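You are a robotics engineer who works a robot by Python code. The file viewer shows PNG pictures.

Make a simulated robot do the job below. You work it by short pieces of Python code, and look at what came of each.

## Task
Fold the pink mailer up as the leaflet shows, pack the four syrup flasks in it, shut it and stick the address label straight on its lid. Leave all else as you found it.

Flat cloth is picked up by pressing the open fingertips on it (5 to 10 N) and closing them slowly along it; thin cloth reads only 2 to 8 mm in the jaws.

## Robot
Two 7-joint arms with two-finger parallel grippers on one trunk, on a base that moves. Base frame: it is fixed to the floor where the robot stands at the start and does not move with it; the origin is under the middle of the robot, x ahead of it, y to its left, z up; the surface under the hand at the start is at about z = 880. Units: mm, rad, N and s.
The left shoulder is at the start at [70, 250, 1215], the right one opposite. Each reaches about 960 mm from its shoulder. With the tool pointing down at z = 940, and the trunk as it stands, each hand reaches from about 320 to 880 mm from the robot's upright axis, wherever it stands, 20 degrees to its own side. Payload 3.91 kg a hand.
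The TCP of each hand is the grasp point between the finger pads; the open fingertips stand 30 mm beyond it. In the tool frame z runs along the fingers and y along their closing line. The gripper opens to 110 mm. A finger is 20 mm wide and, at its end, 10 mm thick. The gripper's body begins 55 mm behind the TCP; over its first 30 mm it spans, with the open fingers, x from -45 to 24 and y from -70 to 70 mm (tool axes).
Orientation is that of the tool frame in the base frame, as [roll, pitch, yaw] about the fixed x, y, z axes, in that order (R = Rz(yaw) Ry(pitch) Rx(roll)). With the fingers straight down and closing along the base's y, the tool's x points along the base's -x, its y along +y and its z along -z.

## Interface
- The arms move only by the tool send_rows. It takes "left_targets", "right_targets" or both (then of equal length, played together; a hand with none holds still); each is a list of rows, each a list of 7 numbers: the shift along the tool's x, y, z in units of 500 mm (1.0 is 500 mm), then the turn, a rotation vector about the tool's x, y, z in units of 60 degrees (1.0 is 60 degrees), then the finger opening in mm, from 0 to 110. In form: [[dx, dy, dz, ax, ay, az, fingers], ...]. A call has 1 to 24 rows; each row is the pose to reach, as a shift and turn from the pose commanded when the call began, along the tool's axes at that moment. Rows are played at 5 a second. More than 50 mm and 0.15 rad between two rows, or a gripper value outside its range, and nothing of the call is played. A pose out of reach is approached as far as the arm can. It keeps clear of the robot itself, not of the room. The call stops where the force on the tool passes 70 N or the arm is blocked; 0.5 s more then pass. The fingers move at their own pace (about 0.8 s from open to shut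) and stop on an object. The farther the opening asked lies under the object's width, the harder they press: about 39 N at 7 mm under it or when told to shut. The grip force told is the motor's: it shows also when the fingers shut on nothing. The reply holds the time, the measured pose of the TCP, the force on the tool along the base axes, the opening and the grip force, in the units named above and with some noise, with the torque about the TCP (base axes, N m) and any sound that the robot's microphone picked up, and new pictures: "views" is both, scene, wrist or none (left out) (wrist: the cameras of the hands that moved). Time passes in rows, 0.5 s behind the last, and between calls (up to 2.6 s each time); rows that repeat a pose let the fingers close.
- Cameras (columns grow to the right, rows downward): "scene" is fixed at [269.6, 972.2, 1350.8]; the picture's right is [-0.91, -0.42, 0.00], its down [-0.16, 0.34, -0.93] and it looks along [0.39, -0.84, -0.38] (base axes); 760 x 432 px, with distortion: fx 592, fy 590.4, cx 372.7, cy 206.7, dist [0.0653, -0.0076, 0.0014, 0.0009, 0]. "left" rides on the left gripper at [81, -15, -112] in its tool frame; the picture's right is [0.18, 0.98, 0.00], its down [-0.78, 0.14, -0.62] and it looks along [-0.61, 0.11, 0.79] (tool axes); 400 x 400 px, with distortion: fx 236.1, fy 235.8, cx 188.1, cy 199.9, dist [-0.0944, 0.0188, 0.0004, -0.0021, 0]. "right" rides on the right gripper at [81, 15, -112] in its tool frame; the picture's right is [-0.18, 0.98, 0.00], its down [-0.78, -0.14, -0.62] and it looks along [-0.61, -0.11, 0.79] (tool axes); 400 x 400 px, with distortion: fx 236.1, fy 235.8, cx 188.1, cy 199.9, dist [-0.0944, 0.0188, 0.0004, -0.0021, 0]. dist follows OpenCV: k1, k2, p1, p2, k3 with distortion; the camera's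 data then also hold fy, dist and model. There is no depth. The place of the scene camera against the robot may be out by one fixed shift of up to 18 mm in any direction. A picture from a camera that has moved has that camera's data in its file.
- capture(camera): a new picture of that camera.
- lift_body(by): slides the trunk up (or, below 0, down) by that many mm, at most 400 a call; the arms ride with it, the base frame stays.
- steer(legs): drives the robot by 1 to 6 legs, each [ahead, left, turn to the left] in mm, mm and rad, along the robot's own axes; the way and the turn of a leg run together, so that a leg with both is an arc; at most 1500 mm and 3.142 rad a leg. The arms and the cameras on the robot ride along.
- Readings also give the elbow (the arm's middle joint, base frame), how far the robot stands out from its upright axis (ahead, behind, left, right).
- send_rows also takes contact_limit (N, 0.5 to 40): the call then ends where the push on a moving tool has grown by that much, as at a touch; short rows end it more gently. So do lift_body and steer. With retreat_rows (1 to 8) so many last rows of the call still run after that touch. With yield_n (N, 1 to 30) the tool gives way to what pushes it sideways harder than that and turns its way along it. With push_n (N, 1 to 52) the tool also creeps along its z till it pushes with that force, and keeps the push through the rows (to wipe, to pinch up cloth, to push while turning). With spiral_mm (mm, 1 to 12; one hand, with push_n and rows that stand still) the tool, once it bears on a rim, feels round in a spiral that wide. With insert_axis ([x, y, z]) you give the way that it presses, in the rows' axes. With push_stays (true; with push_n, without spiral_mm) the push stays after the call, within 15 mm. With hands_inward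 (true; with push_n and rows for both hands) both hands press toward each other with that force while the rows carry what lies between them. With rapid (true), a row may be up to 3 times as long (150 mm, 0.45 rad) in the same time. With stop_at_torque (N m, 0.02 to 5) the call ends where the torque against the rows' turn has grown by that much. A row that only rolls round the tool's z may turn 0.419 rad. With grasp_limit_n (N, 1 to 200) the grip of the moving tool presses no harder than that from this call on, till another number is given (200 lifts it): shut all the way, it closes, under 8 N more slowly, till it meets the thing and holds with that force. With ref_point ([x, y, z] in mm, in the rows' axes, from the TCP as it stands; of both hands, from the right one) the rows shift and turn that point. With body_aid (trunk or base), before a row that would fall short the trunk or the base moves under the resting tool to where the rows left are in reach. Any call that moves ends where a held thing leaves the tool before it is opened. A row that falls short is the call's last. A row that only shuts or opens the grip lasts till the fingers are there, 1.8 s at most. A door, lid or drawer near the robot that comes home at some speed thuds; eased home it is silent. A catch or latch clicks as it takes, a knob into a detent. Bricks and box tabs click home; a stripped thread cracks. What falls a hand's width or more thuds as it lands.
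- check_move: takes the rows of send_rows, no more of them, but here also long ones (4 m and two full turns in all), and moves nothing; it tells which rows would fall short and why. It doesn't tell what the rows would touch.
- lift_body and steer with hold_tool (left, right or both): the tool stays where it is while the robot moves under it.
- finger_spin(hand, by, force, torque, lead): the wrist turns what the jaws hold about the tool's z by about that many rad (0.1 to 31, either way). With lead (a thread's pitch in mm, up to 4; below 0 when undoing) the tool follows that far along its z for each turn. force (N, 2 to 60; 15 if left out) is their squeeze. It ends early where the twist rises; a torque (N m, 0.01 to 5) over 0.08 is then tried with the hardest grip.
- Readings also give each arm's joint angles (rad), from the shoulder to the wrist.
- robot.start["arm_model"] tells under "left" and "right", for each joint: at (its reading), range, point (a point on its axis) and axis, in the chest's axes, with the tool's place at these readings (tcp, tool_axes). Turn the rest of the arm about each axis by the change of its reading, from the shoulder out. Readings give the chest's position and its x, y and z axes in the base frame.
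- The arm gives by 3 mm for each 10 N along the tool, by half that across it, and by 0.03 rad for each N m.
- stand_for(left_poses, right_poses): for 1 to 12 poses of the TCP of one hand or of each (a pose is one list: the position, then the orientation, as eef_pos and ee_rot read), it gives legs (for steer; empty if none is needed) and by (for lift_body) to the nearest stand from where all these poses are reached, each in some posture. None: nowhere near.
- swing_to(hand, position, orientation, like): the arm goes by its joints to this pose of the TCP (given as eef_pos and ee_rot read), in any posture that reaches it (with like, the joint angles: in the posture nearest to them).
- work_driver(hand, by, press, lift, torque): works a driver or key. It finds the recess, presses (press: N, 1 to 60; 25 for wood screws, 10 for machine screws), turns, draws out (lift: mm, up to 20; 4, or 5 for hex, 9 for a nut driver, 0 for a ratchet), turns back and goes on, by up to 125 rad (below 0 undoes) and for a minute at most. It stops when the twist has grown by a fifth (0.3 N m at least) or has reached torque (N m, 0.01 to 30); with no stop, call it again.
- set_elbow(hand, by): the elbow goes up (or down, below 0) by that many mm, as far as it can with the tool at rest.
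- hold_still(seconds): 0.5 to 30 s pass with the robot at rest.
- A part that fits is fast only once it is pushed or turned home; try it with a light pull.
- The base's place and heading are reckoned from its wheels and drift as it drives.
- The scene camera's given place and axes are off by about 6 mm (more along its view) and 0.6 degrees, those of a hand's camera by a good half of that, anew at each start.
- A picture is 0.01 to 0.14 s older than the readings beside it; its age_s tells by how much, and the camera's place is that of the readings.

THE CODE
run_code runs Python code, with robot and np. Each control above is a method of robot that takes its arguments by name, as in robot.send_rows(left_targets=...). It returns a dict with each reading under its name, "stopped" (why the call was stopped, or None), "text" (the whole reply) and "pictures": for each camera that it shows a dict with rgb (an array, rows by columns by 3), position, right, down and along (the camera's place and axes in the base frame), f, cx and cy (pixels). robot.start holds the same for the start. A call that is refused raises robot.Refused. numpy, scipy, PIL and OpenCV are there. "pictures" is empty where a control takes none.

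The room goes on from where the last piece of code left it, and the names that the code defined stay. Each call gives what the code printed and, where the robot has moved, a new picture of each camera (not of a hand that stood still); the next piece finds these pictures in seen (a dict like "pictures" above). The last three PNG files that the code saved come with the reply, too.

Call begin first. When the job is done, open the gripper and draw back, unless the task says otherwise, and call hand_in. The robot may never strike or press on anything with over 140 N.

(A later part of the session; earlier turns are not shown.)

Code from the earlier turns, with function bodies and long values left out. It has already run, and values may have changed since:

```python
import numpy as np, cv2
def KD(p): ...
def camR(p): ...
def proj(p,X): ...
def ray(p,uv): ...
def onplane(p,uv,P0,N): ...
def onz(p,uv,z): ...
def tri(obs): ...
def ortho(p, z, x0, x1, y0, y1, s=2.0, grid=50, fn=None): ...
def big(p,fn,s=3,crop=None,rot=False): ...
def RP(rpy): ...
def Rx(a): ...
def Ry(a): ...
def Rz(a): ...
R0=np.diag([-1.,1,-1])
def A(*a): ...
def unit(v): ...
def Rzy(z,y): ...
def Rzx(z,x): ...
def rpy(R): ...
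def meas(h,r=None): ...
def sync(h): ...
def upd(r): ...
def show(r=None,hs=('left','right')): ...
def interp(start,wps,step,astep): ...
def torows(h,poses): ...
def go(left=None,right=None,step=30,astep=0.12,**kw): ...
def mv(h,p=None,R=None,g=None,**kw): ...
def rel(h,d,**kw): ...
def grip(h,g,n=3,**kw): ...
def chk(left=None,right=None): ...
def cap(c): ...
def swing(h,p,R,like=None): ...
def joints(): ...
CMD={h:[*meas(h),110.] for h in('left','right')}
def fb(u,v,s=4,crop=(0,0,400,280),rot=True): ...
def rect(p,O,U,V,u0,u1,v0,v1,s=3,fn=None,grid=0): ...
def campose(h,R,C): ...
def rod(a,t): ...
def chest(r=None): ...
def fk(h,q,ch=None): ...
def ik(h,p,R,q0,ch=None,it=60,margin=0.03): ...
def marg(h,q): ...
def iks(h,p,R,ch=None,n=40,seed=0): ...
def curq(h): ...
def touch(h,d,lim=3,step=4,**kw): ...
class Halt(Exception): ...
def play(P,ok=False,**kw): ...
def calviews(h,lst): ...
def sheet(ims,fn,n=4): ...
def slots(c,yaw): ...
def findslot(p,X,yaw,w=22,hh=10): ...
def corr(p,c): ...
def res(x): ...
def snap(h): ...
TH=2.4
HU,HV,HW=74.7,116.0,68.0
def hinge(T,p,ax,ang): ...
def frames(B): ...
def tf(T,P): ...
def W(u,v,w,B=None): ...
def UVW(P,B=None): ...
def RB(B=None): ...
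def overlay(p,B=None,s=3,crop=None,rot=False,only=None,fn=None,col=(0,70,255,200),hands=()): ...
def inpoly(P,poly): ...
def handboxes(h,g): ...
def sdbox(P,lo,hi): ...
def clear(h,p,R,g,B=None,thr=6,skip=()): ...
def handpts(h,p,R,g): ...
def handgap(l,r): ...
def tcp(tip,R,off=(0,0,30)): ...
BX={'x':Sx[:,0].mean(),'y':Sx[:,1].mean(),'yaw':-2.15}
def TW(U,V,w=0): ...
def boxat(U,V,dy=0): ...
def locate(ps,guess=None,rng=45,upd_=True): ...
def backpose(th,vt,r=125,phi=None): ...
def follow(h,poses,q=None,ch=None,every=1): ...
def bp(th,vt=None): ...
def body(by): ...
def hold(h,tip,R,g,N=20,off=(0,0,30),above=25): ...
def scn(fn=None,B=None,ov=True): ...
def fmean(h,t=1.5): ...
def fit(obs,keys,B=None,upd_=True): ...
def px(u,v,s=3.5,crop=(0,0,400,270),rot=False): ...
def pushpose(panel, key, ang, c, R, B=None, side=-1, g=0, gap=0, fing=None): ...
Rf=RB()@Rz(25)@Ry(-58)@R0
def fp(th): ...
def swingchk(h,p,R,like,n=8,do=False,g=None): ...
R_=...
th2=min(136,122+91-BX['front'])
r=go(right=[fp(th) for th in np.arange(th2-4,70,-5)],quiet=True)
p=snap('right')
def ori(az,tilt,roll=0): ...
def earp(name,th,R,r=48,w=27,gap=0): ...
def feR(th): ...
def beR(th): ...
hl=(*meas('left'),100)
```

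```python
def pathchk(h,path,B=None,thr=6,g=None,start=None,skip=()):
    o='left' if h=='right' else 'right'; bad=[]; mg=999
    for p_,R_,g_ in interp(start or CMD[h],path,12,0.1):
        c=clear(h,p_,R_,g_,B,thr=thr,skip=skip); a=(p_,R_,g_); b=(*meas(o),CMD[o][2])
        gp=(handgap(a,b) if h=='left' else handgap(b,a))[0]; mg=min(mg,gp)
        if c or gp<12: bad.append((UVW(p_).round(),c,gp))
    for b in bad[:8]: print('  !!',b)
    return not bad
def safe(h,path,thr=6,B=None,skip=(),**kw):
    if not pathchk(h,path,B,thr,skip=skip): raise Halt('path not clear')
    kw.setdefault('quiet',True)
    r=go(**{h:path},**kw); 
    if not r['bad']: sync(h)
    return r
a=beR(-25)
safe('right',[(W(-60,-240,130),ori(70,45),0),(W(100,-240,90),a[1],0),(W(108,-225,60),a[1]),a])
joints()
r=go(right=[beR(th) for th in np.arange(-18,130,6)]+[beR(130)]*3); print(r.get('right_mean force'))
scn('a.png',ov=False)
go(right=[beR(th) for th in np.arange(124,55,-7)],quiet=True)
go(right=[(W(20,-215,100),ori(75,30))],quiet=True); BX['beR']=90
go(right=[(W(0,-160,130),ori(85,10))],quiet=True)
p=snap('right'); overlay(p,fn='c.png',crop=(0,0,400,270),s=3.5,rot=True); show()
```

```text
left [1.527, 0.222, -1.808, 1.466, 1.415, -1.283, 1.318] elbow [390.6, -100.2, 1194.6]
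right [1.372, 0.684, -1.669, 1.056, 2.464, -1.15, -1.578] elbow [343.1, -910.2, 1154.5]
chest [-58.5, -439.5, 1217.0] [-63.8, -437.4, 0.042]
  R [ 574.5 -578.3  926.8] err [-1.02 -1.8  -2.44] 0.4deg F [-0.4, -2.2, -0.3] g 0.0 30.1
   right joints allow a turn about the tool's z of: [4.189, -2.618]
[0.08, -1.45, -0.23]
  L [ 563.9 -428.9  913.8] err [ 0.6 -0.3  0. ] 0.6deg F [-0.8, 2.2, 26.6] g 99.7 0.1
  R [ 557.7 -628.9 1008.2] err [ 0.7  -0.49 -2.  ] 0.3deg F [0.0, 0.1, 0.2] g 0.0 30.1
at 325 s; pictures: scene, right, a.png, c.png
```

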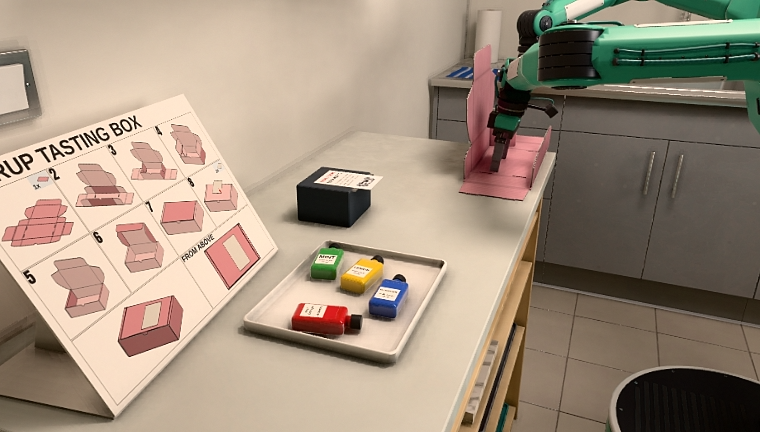

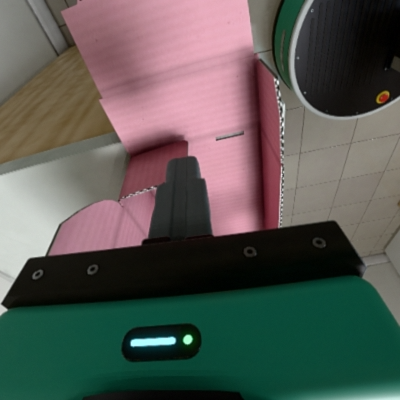

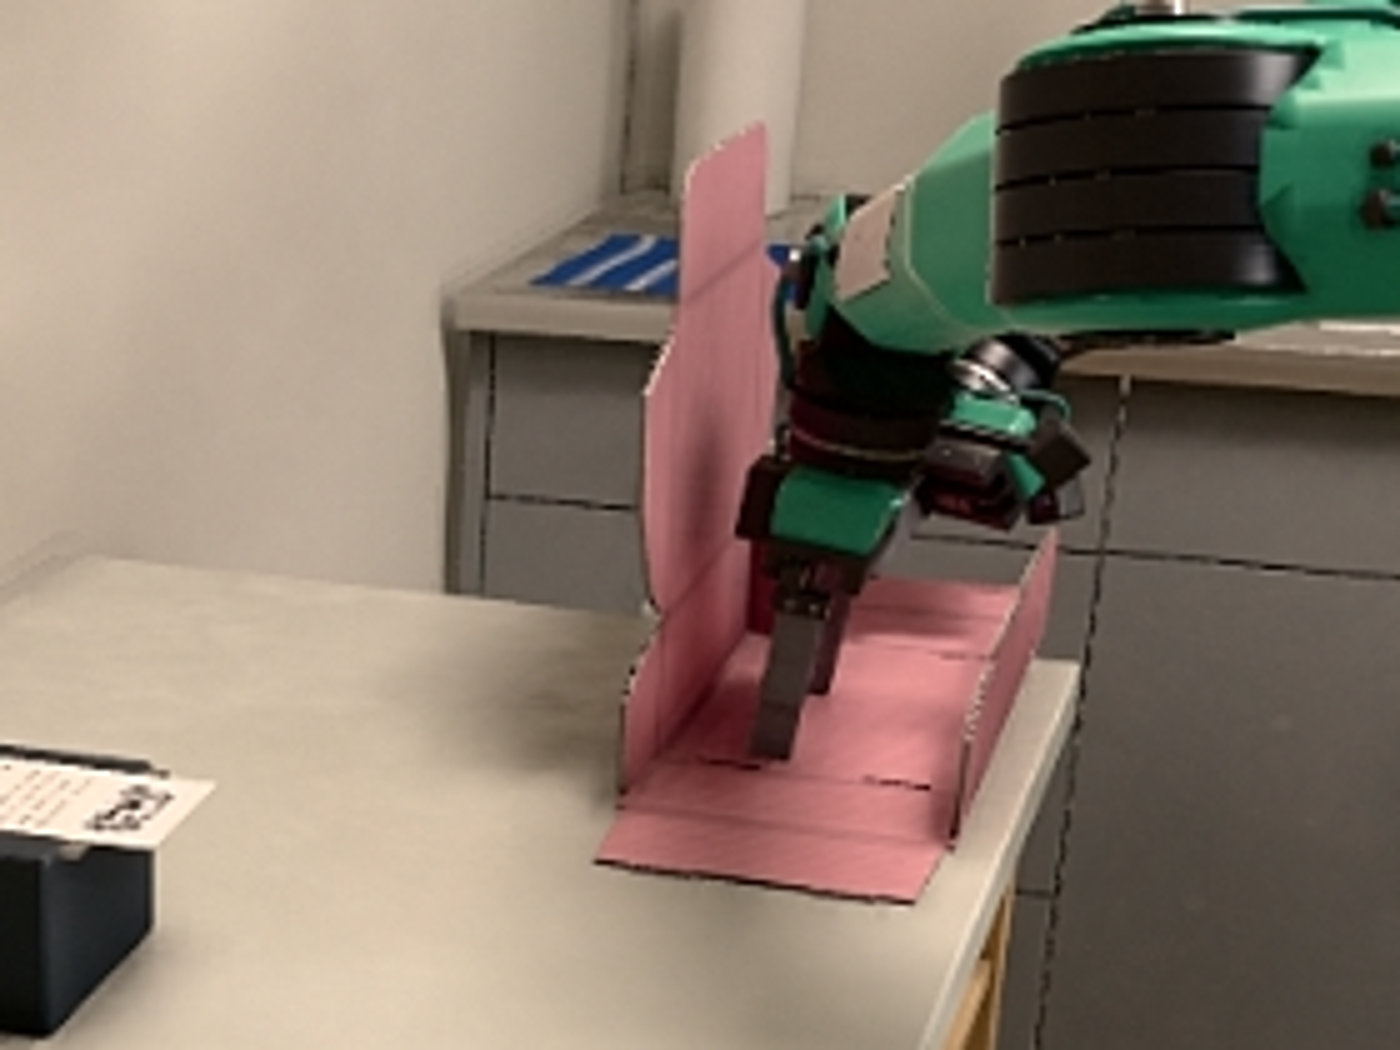

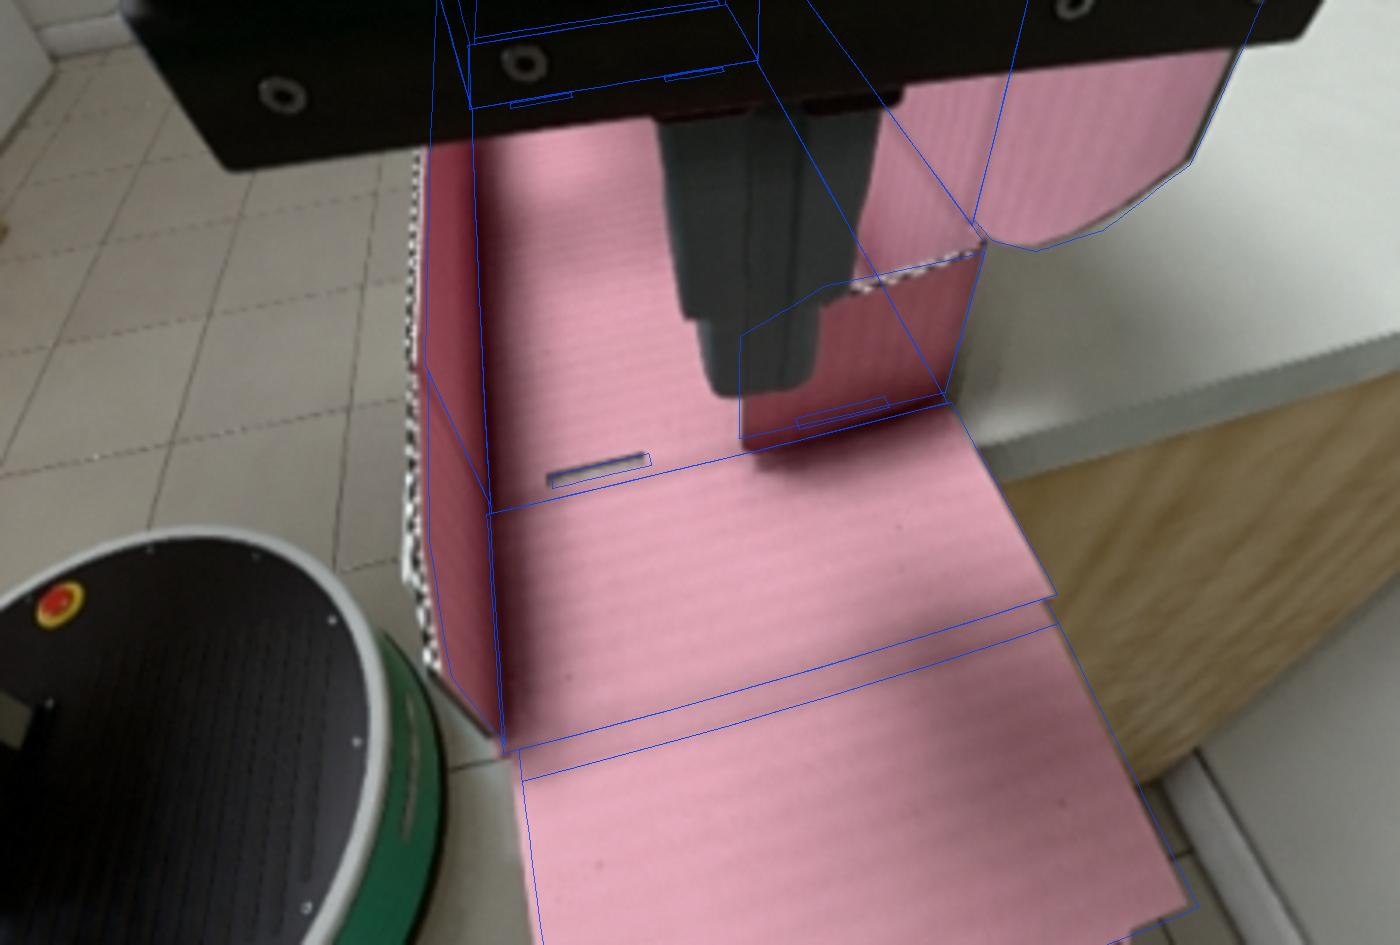

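```python
c=W(-1.2,0,0); BX.update(x=c[0],y=c[1],beR=87,front=88)
a=feR(-28)
safe('right',[(W(-110,-200,125),a[1],0),(a[0]+RB()@A(-10,-20,30),a[1]),a])
r=go(right=[feR(th) for th in np.arange(-18,134,6)]+[feR(134)]*3); print(r.get('right_mean force'))
go(right=[feR(th) for th in np.arange(127,55,-7)],quiet=True)
go(right=[(W(-40,-200,100),ori(80,30))],quiet=True); BX['feR']=90
go(right=[(W(0,-150,140),ori(85,5),110)],quiet=True)
p=snap('right'); overlay(p,fn='c.png',crop=(0,0,400,270),s=3.5,rot=True); show()
```

```text
R [ 519.3 -581.1  931.7] err [ 1.75 -0.95 -0.51] 0.0deg F [-0.3, -1.6, -0.7] g 0.0 30.5
   right joints allow a turn about the tool's z of: [4.363, -2.269]
[-0.19, -1.33, 0.33]
  L [ 564.  -429.   913.8] err [ 0.7 -0.4  0. ] 0.5deg F [-1.3, 2.0, 24.7] g 99.8 0.2
  R [ 556.6 -618.3 1018.6] err [ 1.41  0.21 -1.6 ] 0.1deg F [0.5, -0.5, -0.8] g 109.9 0.0
at 340 s; pictures: scene, right, c.png
```

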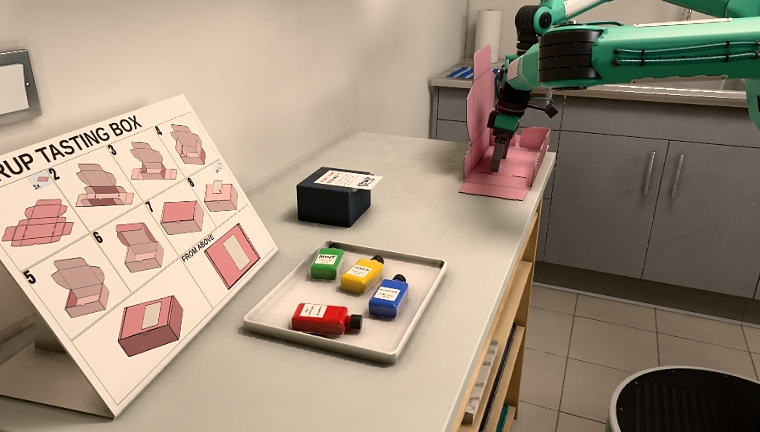

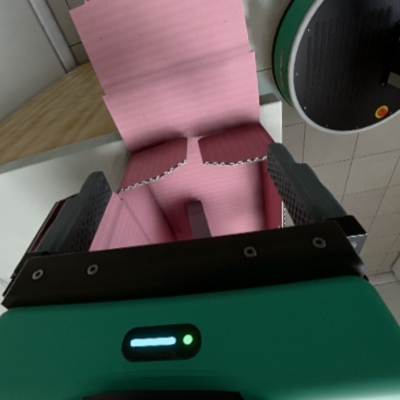

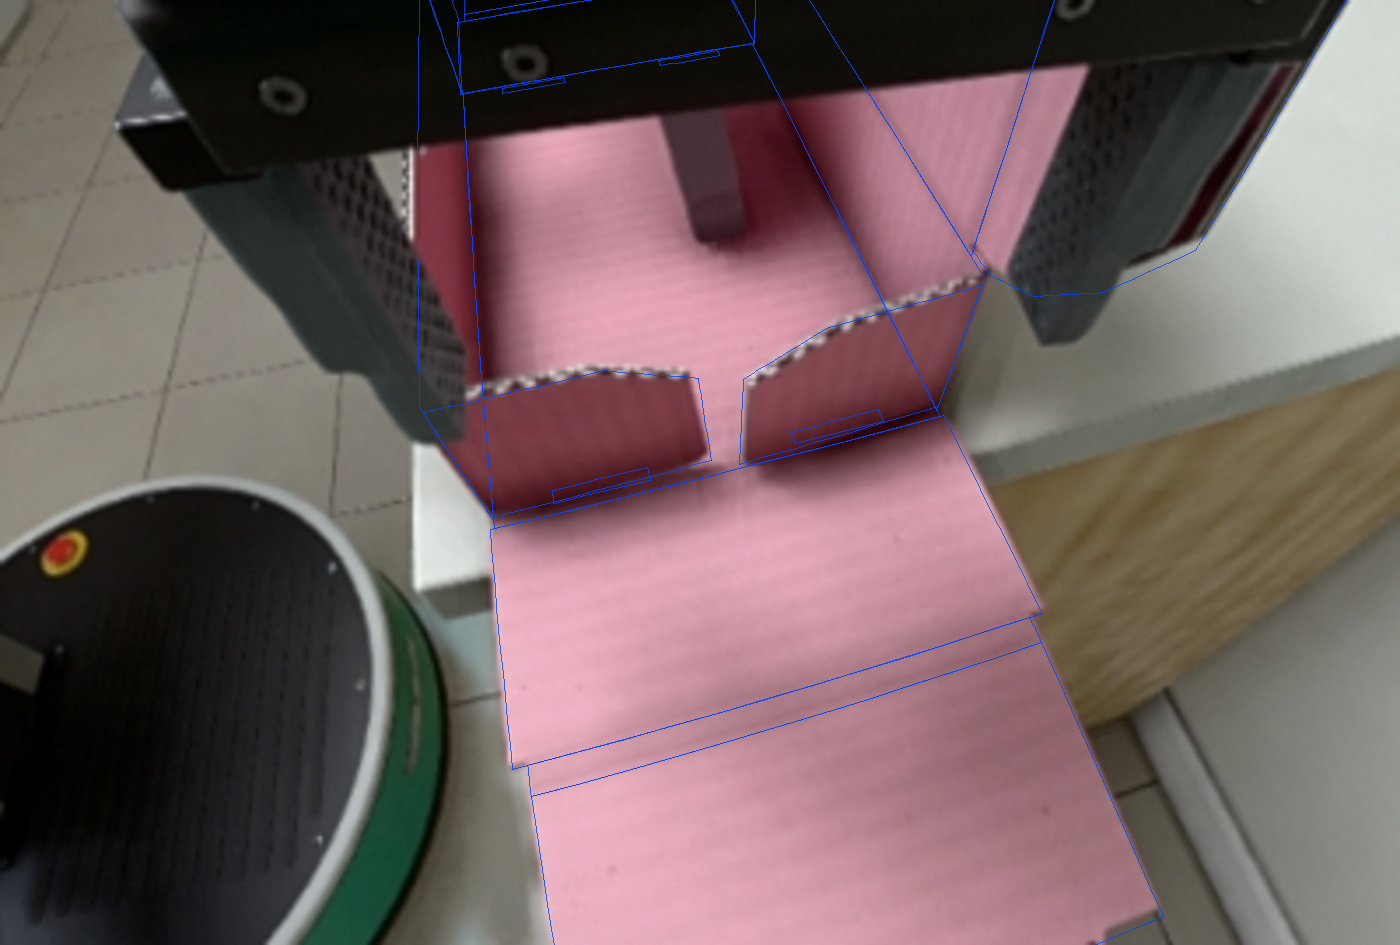

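```python
grip('right',20,quiet=True)
safe('right',[(W(-50,-190,150),ori(40,8),80)])
rel('left',(0,0,25),quiet=True); sync('left')
safe('left',[(W(-5,40,125),ori(0,8),0),(W(-40,200,140),ori(-30,15),0)])
safe('right',[(W(-15,-60,130),ori(0,8),90),(W(0,-38,70),ori(0,8),90)])
p=snap('right'); locate([p],rng=15); 
r=hold('right',W(12,-38,TH),ori(0,8),90,N=25,off=(10,0,30),above=20)
def feL(th): return earp('feL',th,ori(-np.interp(th,[0,60],[70,80]),42))
def beL(th): return earp('beL',th,ori(-np.interp(th,[0,20,110],[92,92,60]),50))
a=beL(-25)
q=follow('left',[(W(-40,240,130),ori(-70,45))]+[beL(t) for t in(-20,0,45,90,135)]+[feL(t) for t in(-20,0,45,90,135)])
hr=(*meas('right'),90)
for th in(-20,0,60,90,135): print(clear('left',*beL(th),0,dict(BX,beL=max(th,0)),thr=10),handgap((*beL(th),0),hr),clear('left',*feL(th),0,dict(BX,beL=90,feL=max(th,0)),thr=10),handgap((*feL(th),0),hr))
safe('left',[(W(-40,240,130),ori(-70,45),0),(W(100,240,90),a[1],0),(W(108,225,60),a[1]),a])
joints()
p=snap('left'); overlay(p,fn='c.png',crop=(0,0,400,270),s=3.5,rot=True); show()
```

```text
slots [1, 0, 3] res [1.31 1.36 0.25] shift [0.98 0.53] -0.15 -> 547.1 -468.2 yaw 3.32 table UV [ 97.82 132.75]
  R [ 567.3 -505.   914.1] err [0.34 0.1  6.4 ] 0.4deg F [0.5, -1.0, -0.5] g 90.0 0.1
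  STOP stopped in row 5 (right hand): the force on the tool changed by as much as was asked; the commanded pose now lies on the row's line, as far along as the tool got
   right joints allow a turn about the tool's z of: [1.92, -4.189] | stopped in row 5 (right hand): the force on the tool changed by as much as was asked; the commanded pose now lies on the row's line, as far along as the tool got
  R [ 567.2 -504.9  913.7] err [-0.1  0.1 -0.4] 0.2deg F [-2.5, -3.7, 26.2] g 90.0 0.0
   right joints allow a turn about the tool's z of: [1.745, -4.189]
0 OK  [ 1.51  1.06 -1.72  1.98  1.78 -0.65 -0.46] m 0.53 [ 195.42  162.65 1212.15]
1 OK  [ 1.28  0.59 -1.54  1.16  2.27 -1.   -1.36] m 0.59 [ 319.68   32.18 1130.39]
2 OK  [ 1.28  0.64 -1.54  1.24  2.26 -0.97 -1.34] m 0.60 [ 308.81   48.21 1132.25]
3 OK  [ 1.3   0.75 -1.62  1.5   2.16 -0.73 -1.09] m 0.71 [ 281.94   84.39 1144.77]
4 OK  [ 1.52  0.74 -1.98  1.75  1.75 -0.29 -0.36] m 0.59 [ 295.52   81.84 1205.64]
5 OK  [ 1.57  0.63 -2.05  1.77  1.06 -0.25  0.48] m 0.51 [ 323.08   48.57 1220.27]
6 OK  [ 1.75  0.83 -2.27  2.12  1.12 -0.3   0.31] m 0.29 [ 265.86  110.08 1266.  ]
7 OK  [ 1.8   0.8  -2.34  2.09  1.22 -0.25  0.23] m 0.23 [ 270.44  103.43 1281.68]
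8 OK  [ 1.65  0.82 -2.11  1.92  1.84 -0.41 -0.52] m 0.45 [ 272.43  106.05 1242.6 ]
9 OK  [ 1.61  0.73 -2.05  1.82  1.92 -0.45 -0.6 ] m 0.52 [ 298.82   79.09 1233.19]
10 OK  [ 1.64  0.64 -2.09  1.82  1.86 -0.4  -0.47] m 0.48 [ 320.03   52.47 1242.8 ]
[] (143, 'fin+') [] (162, 'body')
['beL/fin- -4'] (143, 'fin+') ['feL/tip+ 1'] (160, 'car+')
['beL/tip- 1'] (119, 'fin+') ['feL/tip+ 1'] (126, 'fin+')
['beL/tip- 1'] (93, 'fin+') ['feL/tip- 1'] (100, 'fin+')
['beL/tip+ 1'] (55, 'fin+') ['feL/tip- 1'] (68, 'fin+')
left [1.257, 0.583, -1.491, 1.157, 2.229, -1.016, -1.337] elbow [318.3, 30.4, 1122.9]
right [1.747, 0.367, -2.154, 1.607, 1.59, -0.998, 1.21] elbow [398.5, -796.8, 1283.7]
chest [-57.3, -438.1, 1227.9] [-63.8, -437.4, 0.042]
  L [ 644.7 -285.8  926.8] err [0.  0.1 0.1] 0.2deg F [0.6, -0.6, 0.9] g 0.0 30.1
  R [ 567.3 -504.8  913.7] err [0.1 0.1 0. ] 0.2deg F [-3.5, -3.1, 25.9] g 89.9 0.2
at 360 s; pictures: scene, right, left, c.png
```

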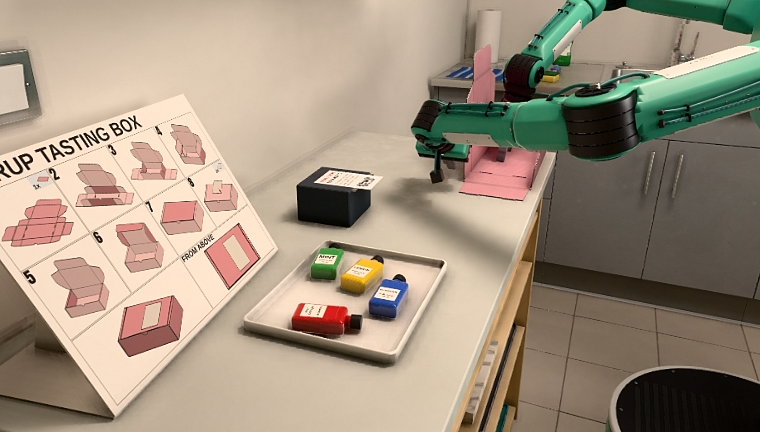

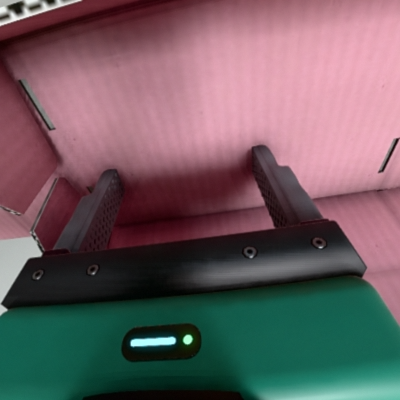

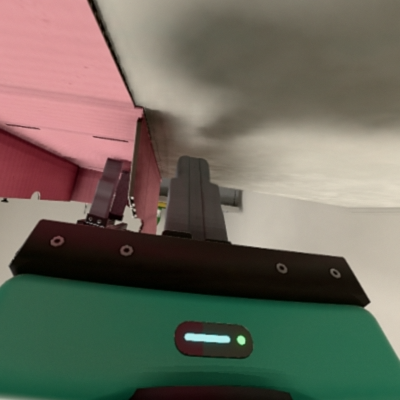

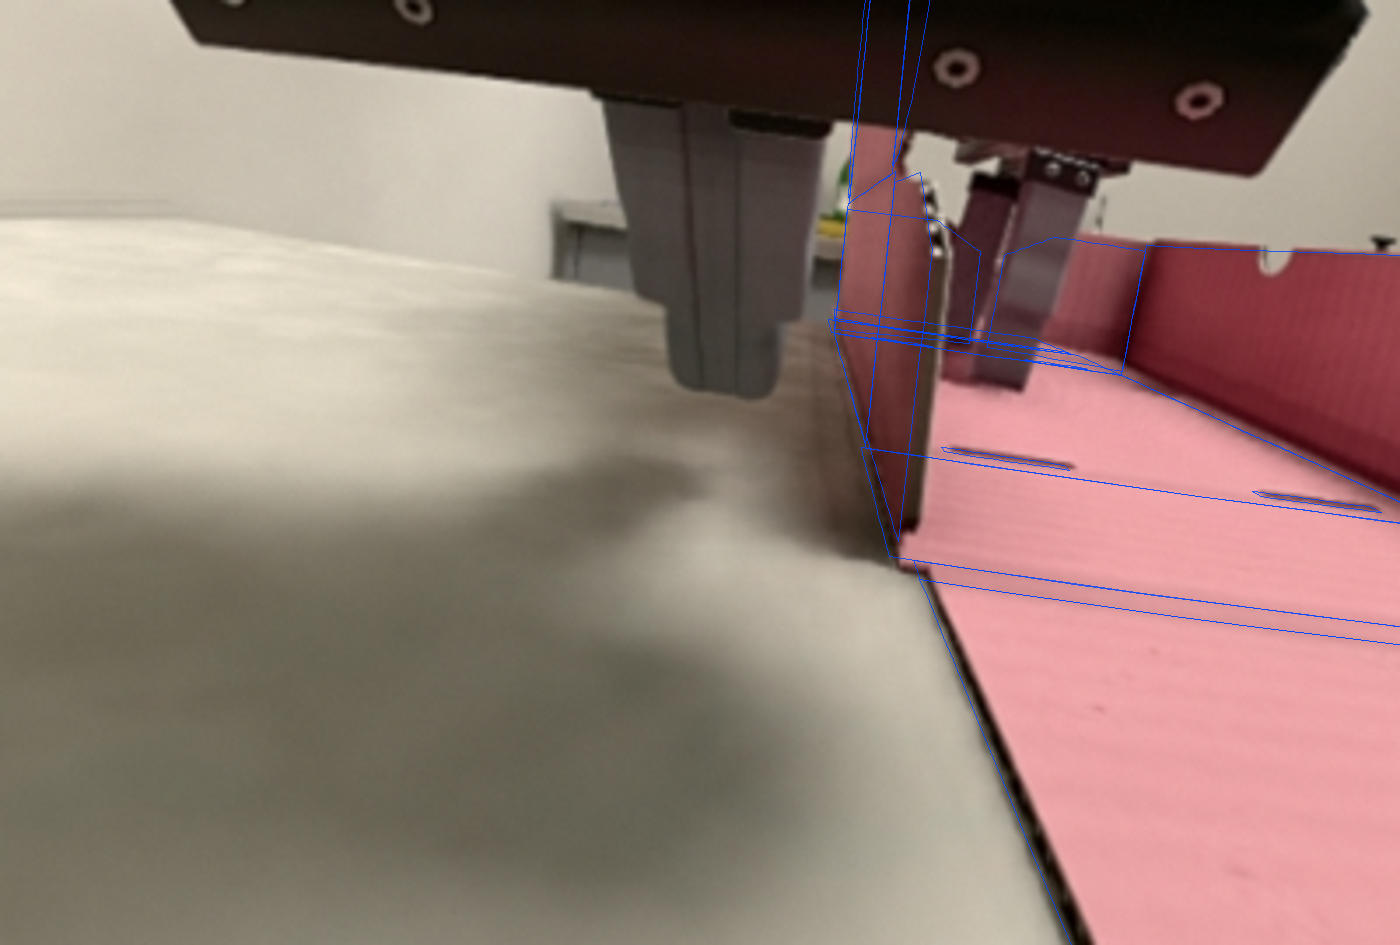

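```python
r=go(left=[beL(th) for th in np.arange(-18,133,6)]+[beL(133)]*3); print(r.get('left_mean force'))
go(left=[beL(th) for th in np.arange(126,55,-7)],quiet=True)
go(left=[(W(10,215,100),ori(-70,40))],quiet=True); BX['beL']=90; sync('left')
a=feL(-28)
safe('left',[(W(-110,200,125),a[1],0),(a[0]+RB()@A(-10,20,30),a[1]),a])
r=go(left=[feL(th) for th in np.arange(-18,134,6)]+[feL(134)]*3); print(r.get('left_mean force'))
go(left=[feL(th) for th in np.arange(127,55,-7)],quiet=True)
go(left=[(W(-40,200,100),ori(-80,30))],quiet=True); BX['feL']=90; sync('left')
safe('left',[(W(-25,160,140),ori(-85,5),110)])
p=snap('left'); overlay(p,fn='c.png',crop=(0,0,400,270),s=3.5,rot=True); show(); scn('a.png',ov=False)
```

```text
L [ 564.1 -360.6  929.6] err [ 0.66 -0.97  0.39] 0.4deg F [0.1, 2.7, 0.6] g 0.0 29.9
   left joints allow a turn about the tool's z of: [5.76, -3.665]
[-0.1, 2.27, 0.2]
  L [ 504.4 -359.8  932.8] err [-1.12  1.18  0.59] 0.5deg F [0.3, 1.2, 0.2] g 0.0 30.2
   left joints allow a turn about the tool's z of: [2.618, -4.189]
[0.39, 1.32, 0.89]
  L [ 511.6 -310.  1022.2] err [-1.  -0.2  1. ] 0.1deg F [0.1, -0.7, 0.7] g 109.8 0.1
  R [ 567.6 -504.6  913.7] err [0.4 0.3 0. ] 0.1deg F [-2.8, -3.3, 25.4] g 89.9 0.2
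at 383 s; pictures: scene, left, c.png, a.png
```

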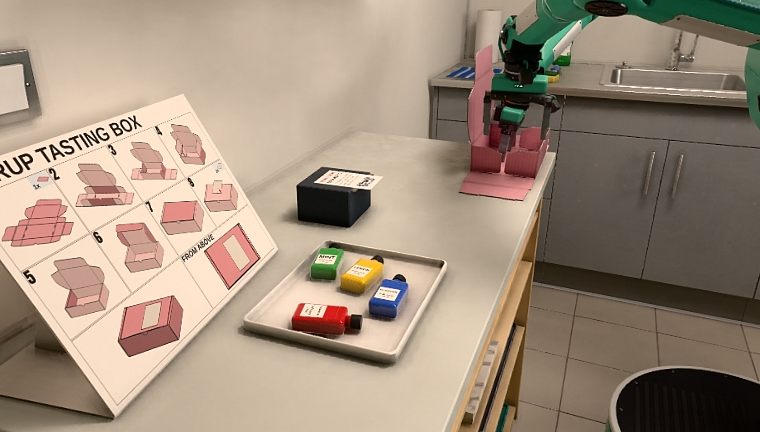

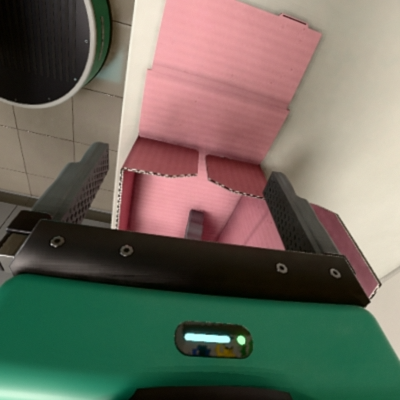

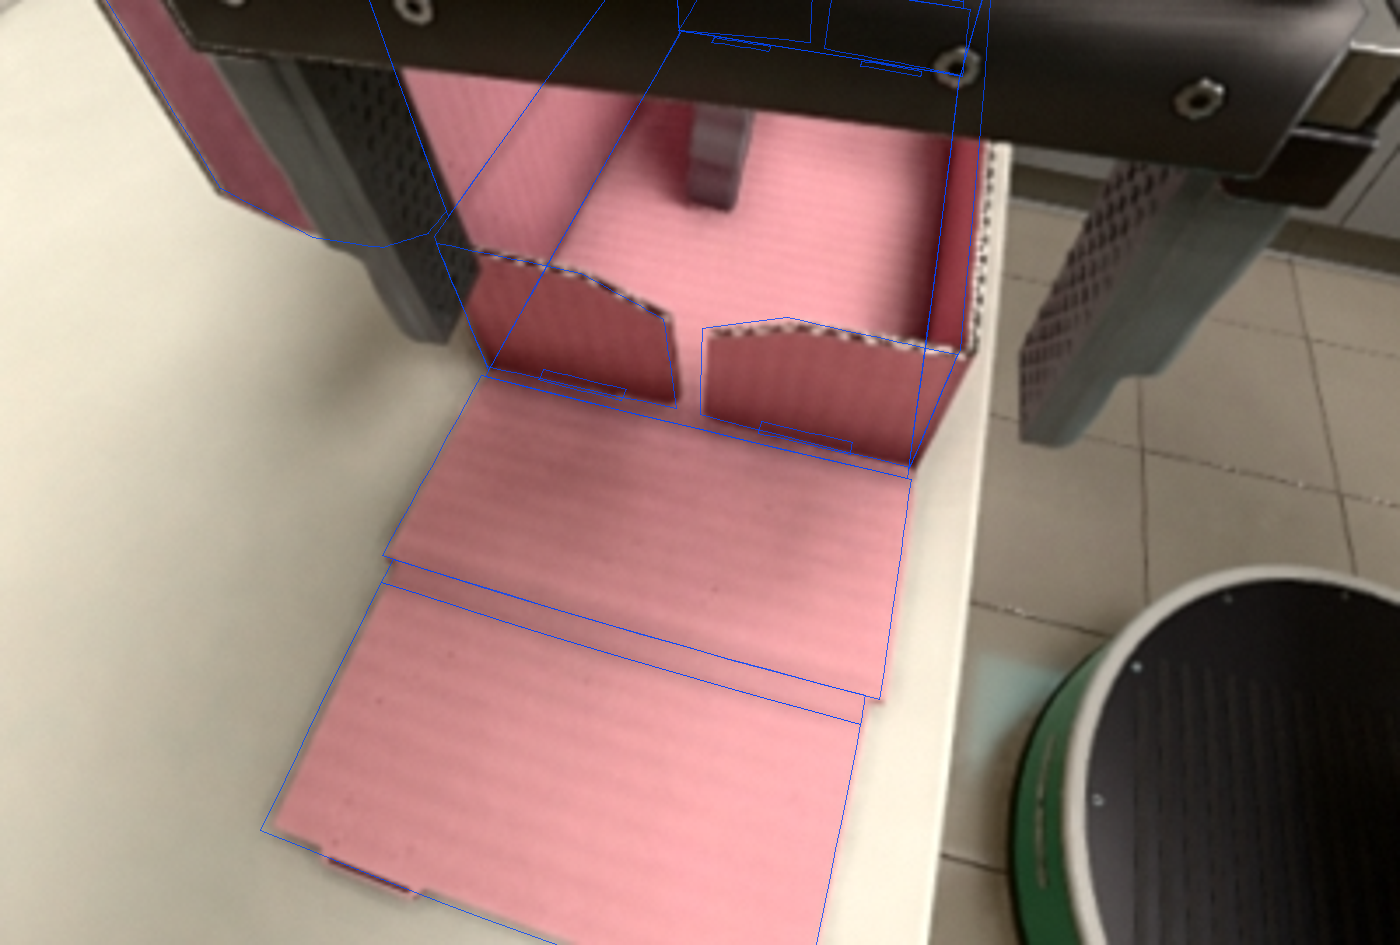

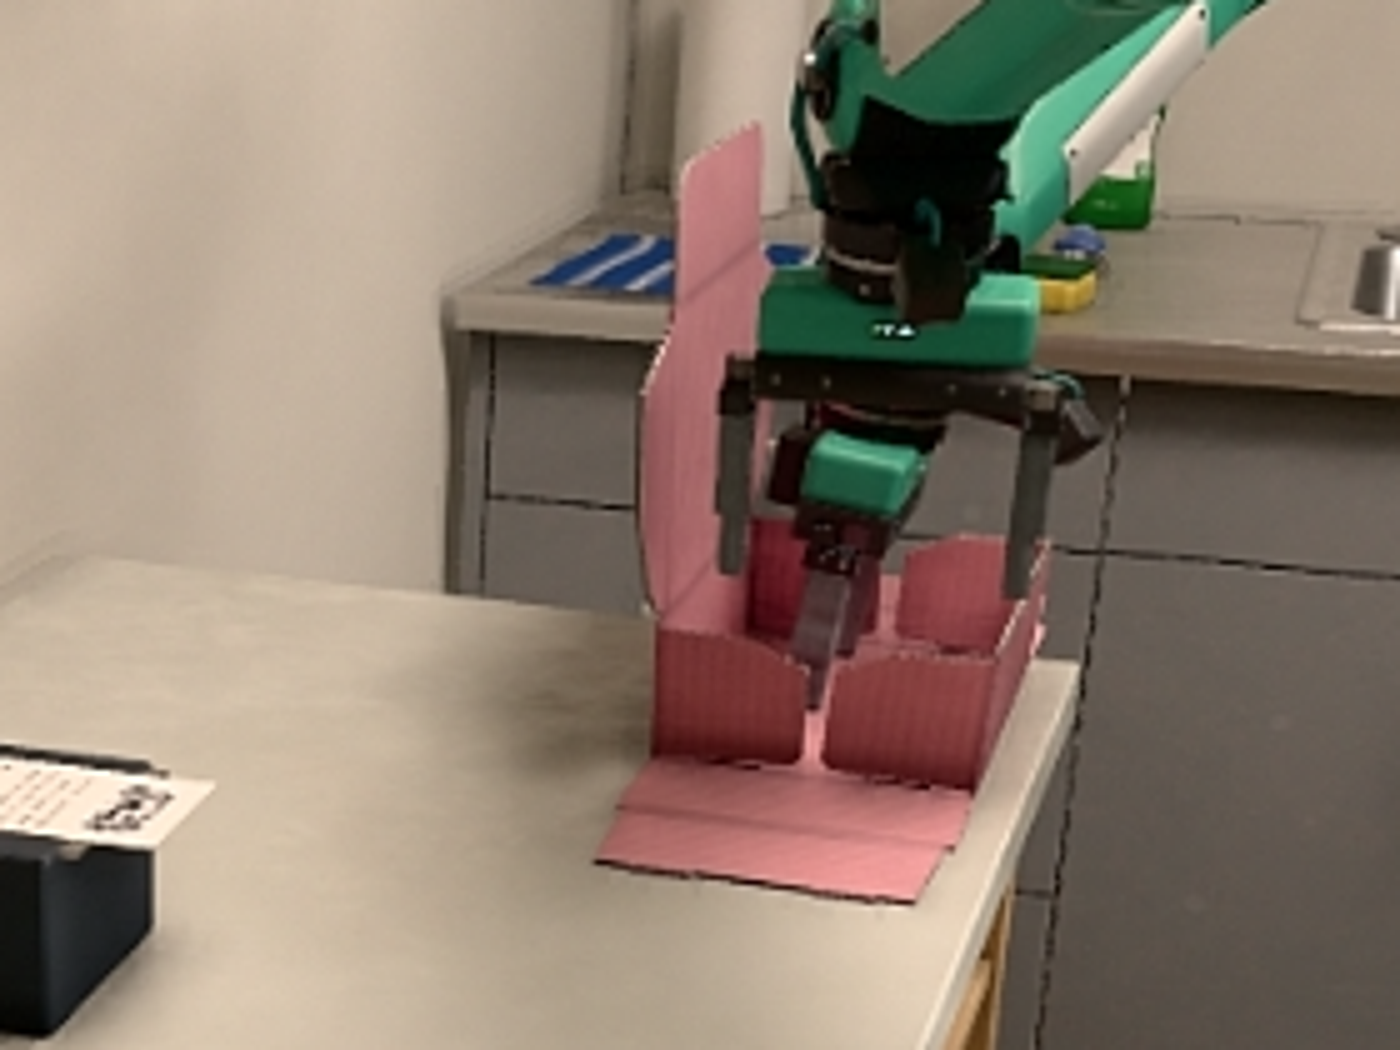

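```python
BX.update(front=87.5,feL=88,beL=90,back=87.5)
def sori(n,tilt,lean=0):
    s_=1 if n=='L' else -1
    return RB()@Rx(-s_*tilt)@Ry(-lean)@R0
def sstate(n,th,psi):
    st=min(psi*0.6,90); return {'side'+n:th,'strip'+n:st,'in'+n:psi-st}
def spose(n,th,psi,g=None,d=47,u=0,tilt=None):
    s_=1 if n=='L' else -1
    if tilt is None: tilt=np.interp(th+psi,[0,50,90,150],[55,48,30,0])
    R=sori(n,tilt,np.interp(th+psi,[0,90,150],[12,8,4])); B=dict(BX,**sstate(n,th,psi))
    if g is None: g=float(np.interp(psi,[20,75,100],[0,100,100]))
    p,R=pushpose('in'+n,None,0,(u,s_*(192.5+d)),R,B,g=g,fing=-s_ if psi>0 else None)
    if psi<=0 or g<8:
        p0,_=pushpose('in'+n,None,0,(u,s_*(192.5+d)),R,B,g=0); p=p0 if psi<=0 else p
    return p,R,g
HL=(tcp(W(10,58,TH),ori(0,8),(10,0,30)),ori(0,8),64)
print(clear('left',*HL,thr=15))
for th,psi in((-12,0),(0,0),(20,0),(45,0),(70,0),(90,0),(90,10),(90,30),(90,50),(90,70),(90,90),(90,105)):
    a=spose('R',th,psi); print(th,psi,UVW(a[0]),a[2],clear('right',*a,dict(BX,**sstate('R',max(th,0),psi)),thr=10),handgap(HL,a))
q=follow('right',[(W(-20,-200,150),sori('R',30,8))]+[spose('R',th,psi)[:2] for th,psi in((-12,0),(20,0),(45,0),(90,0),(90,50),(90,90))])
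```

```text
['base/tip+ 0', 'feL/fin+ 14', 'beL/fin+ 8', 'sideL/tip+ 15']
-12 0 [  -6.24 -258.86  -16.98] 0.0 ['inR/fin+ -1'] (246, 'tip+')
0 0 [  -6.24 -263.54    7.45] 0.0 ['inR/tip+ -5'] (247, 'tip+')
20 0 [  -5.78 -259.18   50.85] 0.0 ['inR/tip+ -6'] (235, 'tip+')
45 0 [  -5.21 -233.51  100.04] 0.0 ['inR/tip+ 0'] (206, 'tip+')
70 0 [  -4.64 -187.38  136.47] 0.0 ['inR/tip+ 1'] (162, 'tip+')
90 0 [  -4.18 -141.41  150.43] 0.0 ['inR/tip+ 0'] (119, 'tip+')
90 10 [  -3.83 -130.1   149.85] 0.0 ['inR/tip+ 1'] (110, 'tip+')
90 30 [  -3.14 -116.26  145.95] 18.18181818181818 ['inR/tip+ 1'] (92, 'tip+')
90 50 [  -2.44 -114.05  137.51] 54.54545454545455 ['inR/tip+ 1'] (75, 'fin+')
90 70 [  -2.09 -118.49  125.13] 90.9090909090909 ['inR/tip+ 0'] (61, 'fin+')
90 90 [  -2.09 -117.93  106.43] 100.0 ['inR/tip+ 0'] (55, 'car+')
90 105 [  -2.09 -118.1    94.43] 100.0 ['inR/tip+ 0'] (54, 'car+')
0 OK  [ 1.83  1.02 -2.    1.82  2.01 -0.9   0.62] m 0.57 [  250.89 -1008.28  1274.99]
1 OK  [ 1.21  1.06 -1.74  1.47  2.64 -0.75 -0.26] m 0.22 [  230.09 -1016.86  1148.39]
2 OK  [ 1.39  1.12 -1.8   1.57  2.52 -0.78 -0.07] m 0.34 [  221.63 -1028.7   1187.41]
3 OK  [ 1.55  1.11 -1.85  1.66  2.4  -0.79  0.14] m 0.47 [  228.14 -1026.79  1215.23]
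4 OK  [ 1.86  0.88 -2.04  1.8   2.01 -0.82  0.72] m 0.52 [ 291.91 -970.95 1293.04]
5 OK  [ 1.98  0.59 -2.2   1.75  1.84 -1.03  0.99] m 0.37 [ 345.12 -881.18 1352.34]
6 OK  [ 1.96  0.54 -2.24  1.73  1.79 -1.04  1.02] m 0.32 [ 358.07 -862.08 1346.44]
at 383 s; pictures: none, as the robot has not moved
```

```python
safe('left',[(W(-40,190,150),ori(-30,8),64)])
rel('right',(0,0,25),quiet=True); sync('right')
safe('right',[(W(-5,-40,125),ori(0,8),0),(W(-20,-200,150),sori('R',30,8),0)])
safe('left',[(W(-10,54,130),ori(0,8),64),(W(4,54,70),ori(0,8),64)])
r=hold('left',W(10,54,TH),ori(0,8),64,N=25,off=(10,0,30),above=20)
a=spose('R',-16,0); R_=a[1]
safe('right',[(W(-6,-310,70),R_,0),(W(-6,-305,-22),R_,0)])
go(right=[(W(-6,-262,-22),R_,0)],step=8,contact_limit=4)
joints()
p=snap('right'); overlay(p,fn='c.png',crop=(0,0,400,270),s=3.5,rot=True); show()
```

```text
R [ 566.1 -504.9  926.3] err [ -1.1   0.  -12.4] 0.4deg F [-0.3, -1.2, -0.2] g 90.0 0.2
   right joints allow a turn about the tool's z of: [1.92, -4.189]
Traceback (most recent call last):
  File "code45", line 2, in <module>
    rel('right',(0,0,25),quiet=True); sync('right')
    ~~~^^^^^^^^^^^^^^^^^^^^^^^^^^^^^
  File "code13", line 5, in play
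    if r['bad'] and not (ok or ('contact_limit' in kw and r['stopped'] and 'changed by as much' in r['stopped'] and ok is not None)): raise Halt(r['stopped'] or 'short')
                                                                                                                                      ^^^^^^^^^^^^^^^^^^^^^^^^^^^^^^^^^^^
Halt: short
at 387 s; pictures: scene, right, left
```

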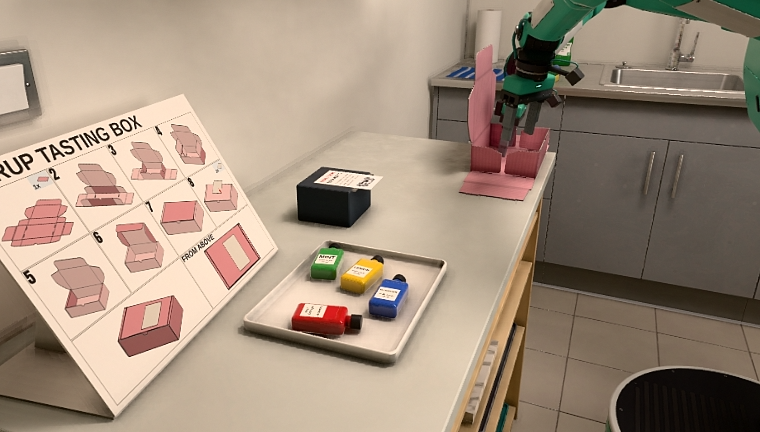

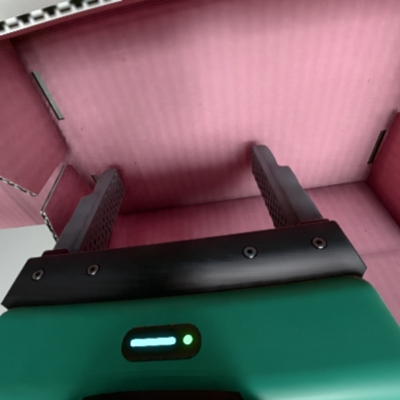

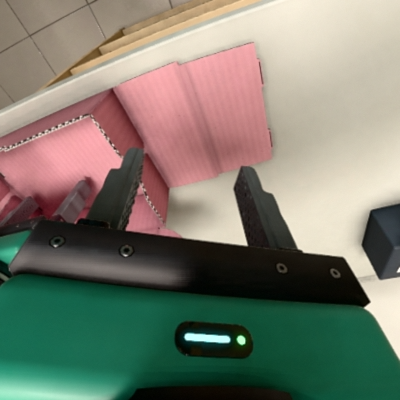

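```python
def unhold(h):
    rel(h,(0,0,35),quiet=True,ok=True); sync(h)
sync('right')
safe('right',[(W(8,-38,60),None,None),(W(-5,-40,125),ori(0,8),0),(W(-20,-200,150),sori('R',30,8),0)],skip=('base',))
safe('left',[(W(-10,54,130),ori(0,8),64),(W(4,54,70),ori(0,8),64)])
r=hold('left',W(10,54,TH),ori(0,8),64,N=25,off=(10,0,30),above=20)
a=spose('R',-16,0); R_=a[1]
safe('right',[(W(-6,-310,70),R_,0),(W(-6,-305,-22),R_,0)])
go(right=[(W(-6,-262,-22),R_,0)],step=8,contact_limit=4)
joints()
p=snap('right'); overlay(p,fn='c.png',crop=(0,0,400,270),s=3.5,rot=True); show()
```

```text
L [ 559.5 -412.3  915.3] err [-0.13  1.07  7.6 ] 0.3deg F [0.7, -0.5, 0.0] g 64.1 0.0
  STOP stopped in row 5 (left hand): the force on the tool changed by as much as was asked; the commanded pose now lies on the row's line, as far along as the tool got
   left joints allow a turn about the tool's z of: [4.189, -1.745] | stopped in row 5 (left hand): the force on the tool changed by as much as was asked; the commanded pose now lies on the row's line, as far along as the tool got
  L [ 559.4 -412.8  914.9] err [-0.1 -0.5 -0.4] 0.5deg F [-0.3, 1.6, 25.5] g 64.1 0.1
   left joints allow a turn about the tool's z of: [4.189, -1.745]
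  R [ 558.8 -730.9  857.6] err [ 2.55 -0.8  -0.6 ] 0.3deg F [-0.4, -0.8, -0.5] g 0.0 28.6
   right joints allow a turn about the tool's z of: [3.316, -2.967]
left [1.765, 0.145, -2.189, 1.494, 1.686, -0.969, 1.311] elbow [391.4, -127.8, 1293.4]
right [1.058, 1.058, -1.531, 1.442, 2.508, -0.792, -0.194] elbow [218.7, -1013.9, 1124.9]
chest [-58.5, -439.6, 1229.2] [-63.8, -437.4, 0.042]
  L [ 559.5 -412.8  914.9] err [0.1 0.  0. ] 0.0deg F [-0.3, 1.4, 25.8] g 64.1 0.0
  R [ 558.7 -731.1  857.6] err [ 2.45 -1.   -0.6 ] 0.3deg F [0.2, 0.3, 0.1] g 0.0 29.4
at 402 s; pictures: scene, right, left, c.png
```

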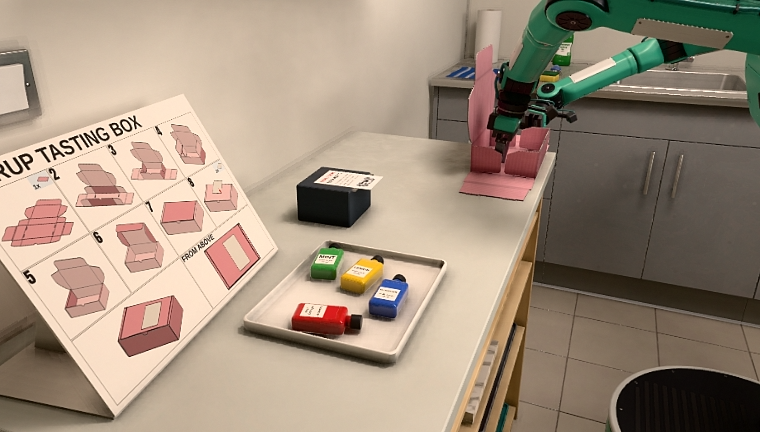

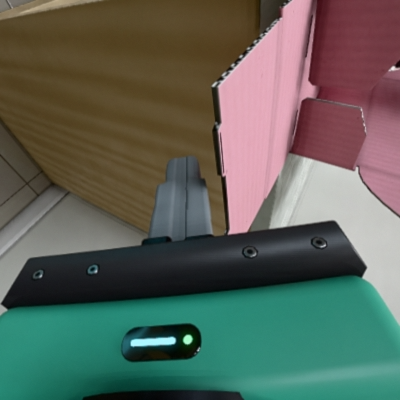

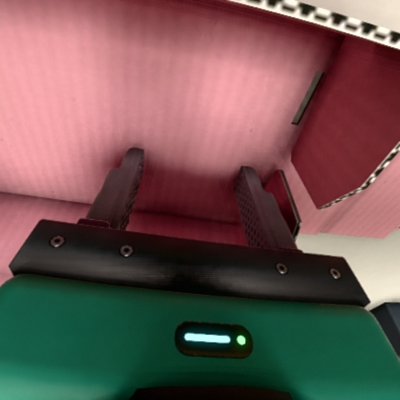

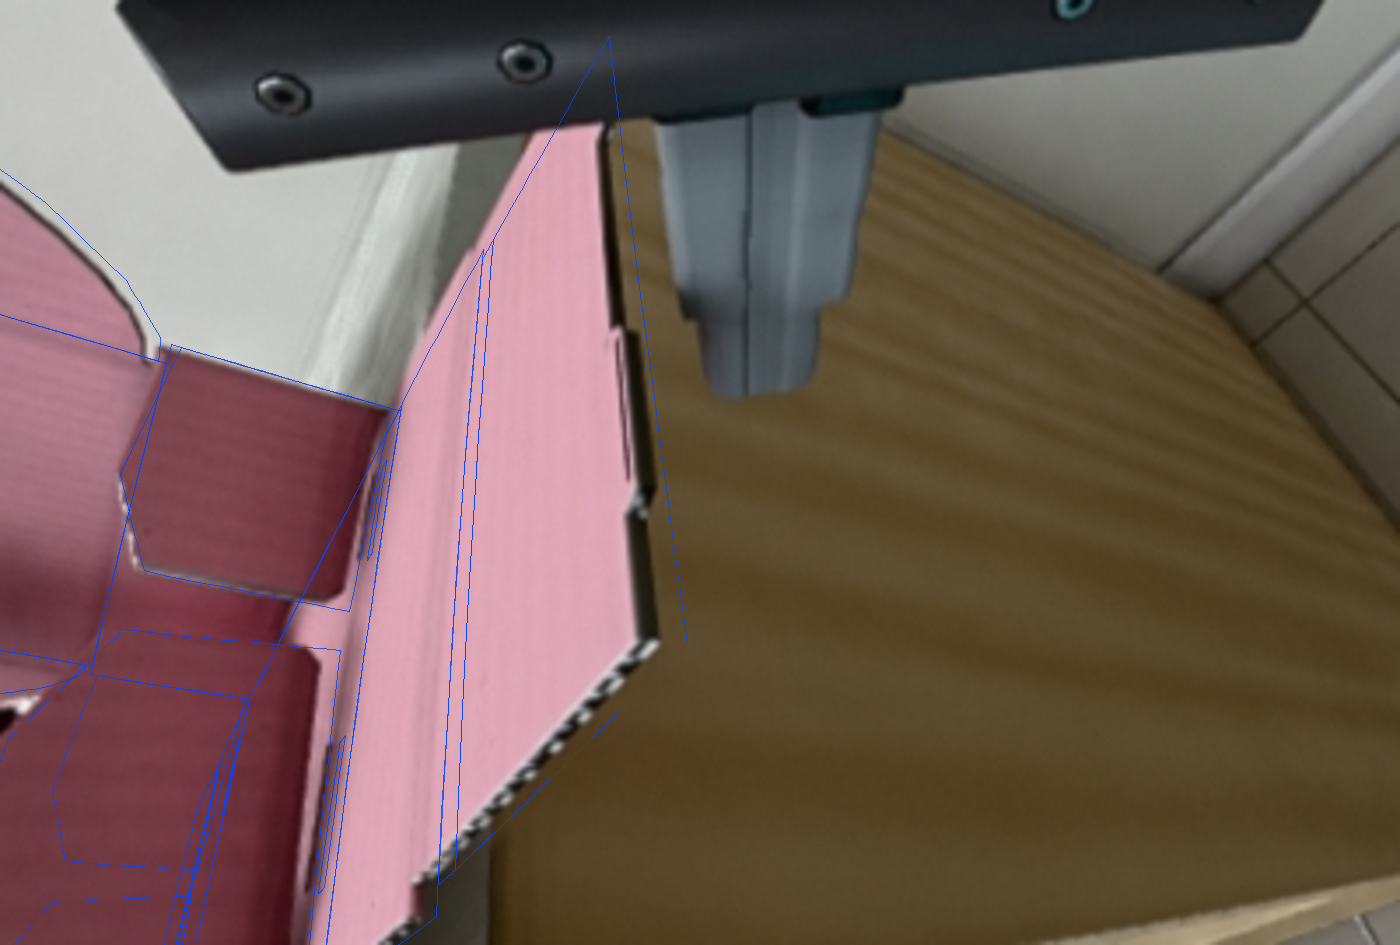

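```python
r=go(right=[spose('R',th,0) for th in np.arange(-4,61,4)]+[spose('R',60,0)]*2,step=9); print(r.get('right_mean force'))
p=snap('right'); overlay(p,dict(BX,**sstate('R',60,0)),fn='a.png',crop=(0,0,400,270),s=3,rot=True)
r=go(right=[spose('R',th,0) for th in np.arange(63,91,3)]+[spose('R',90,0)]*3); print(r.get('right_mean force'))
p=snap('right'); overlay(p,dict(BX,**sstate('R',90,0)),fn='b.png',crop=(0,0,400,270),s=3,rot=True); scn('c.png',ov=False)
```

```text
R [ 557.8 -676.4 1001.7] err [ 3.55 -0.36 -2.48] 0.7deg F [0.4, -0.2, 0.1] g 0.0 28.7
   right joints allow a turn about the tool's z of: [2.967, -3.491]
[0.94, -1.08, -1.1]
  R [ 554.6 -610.1 1029.3] err [ 3.51 -0.5  -1.33] 0.7deg F [1.7, -0.4, 0.6] g 0.0 29.5
   right joints allow a turn about the tool's z of: [2.618, -3.84]
[0.3, -0.45, 0.05]
at 411 s; pictures: scene, right, a.png, b.png, c.png
```

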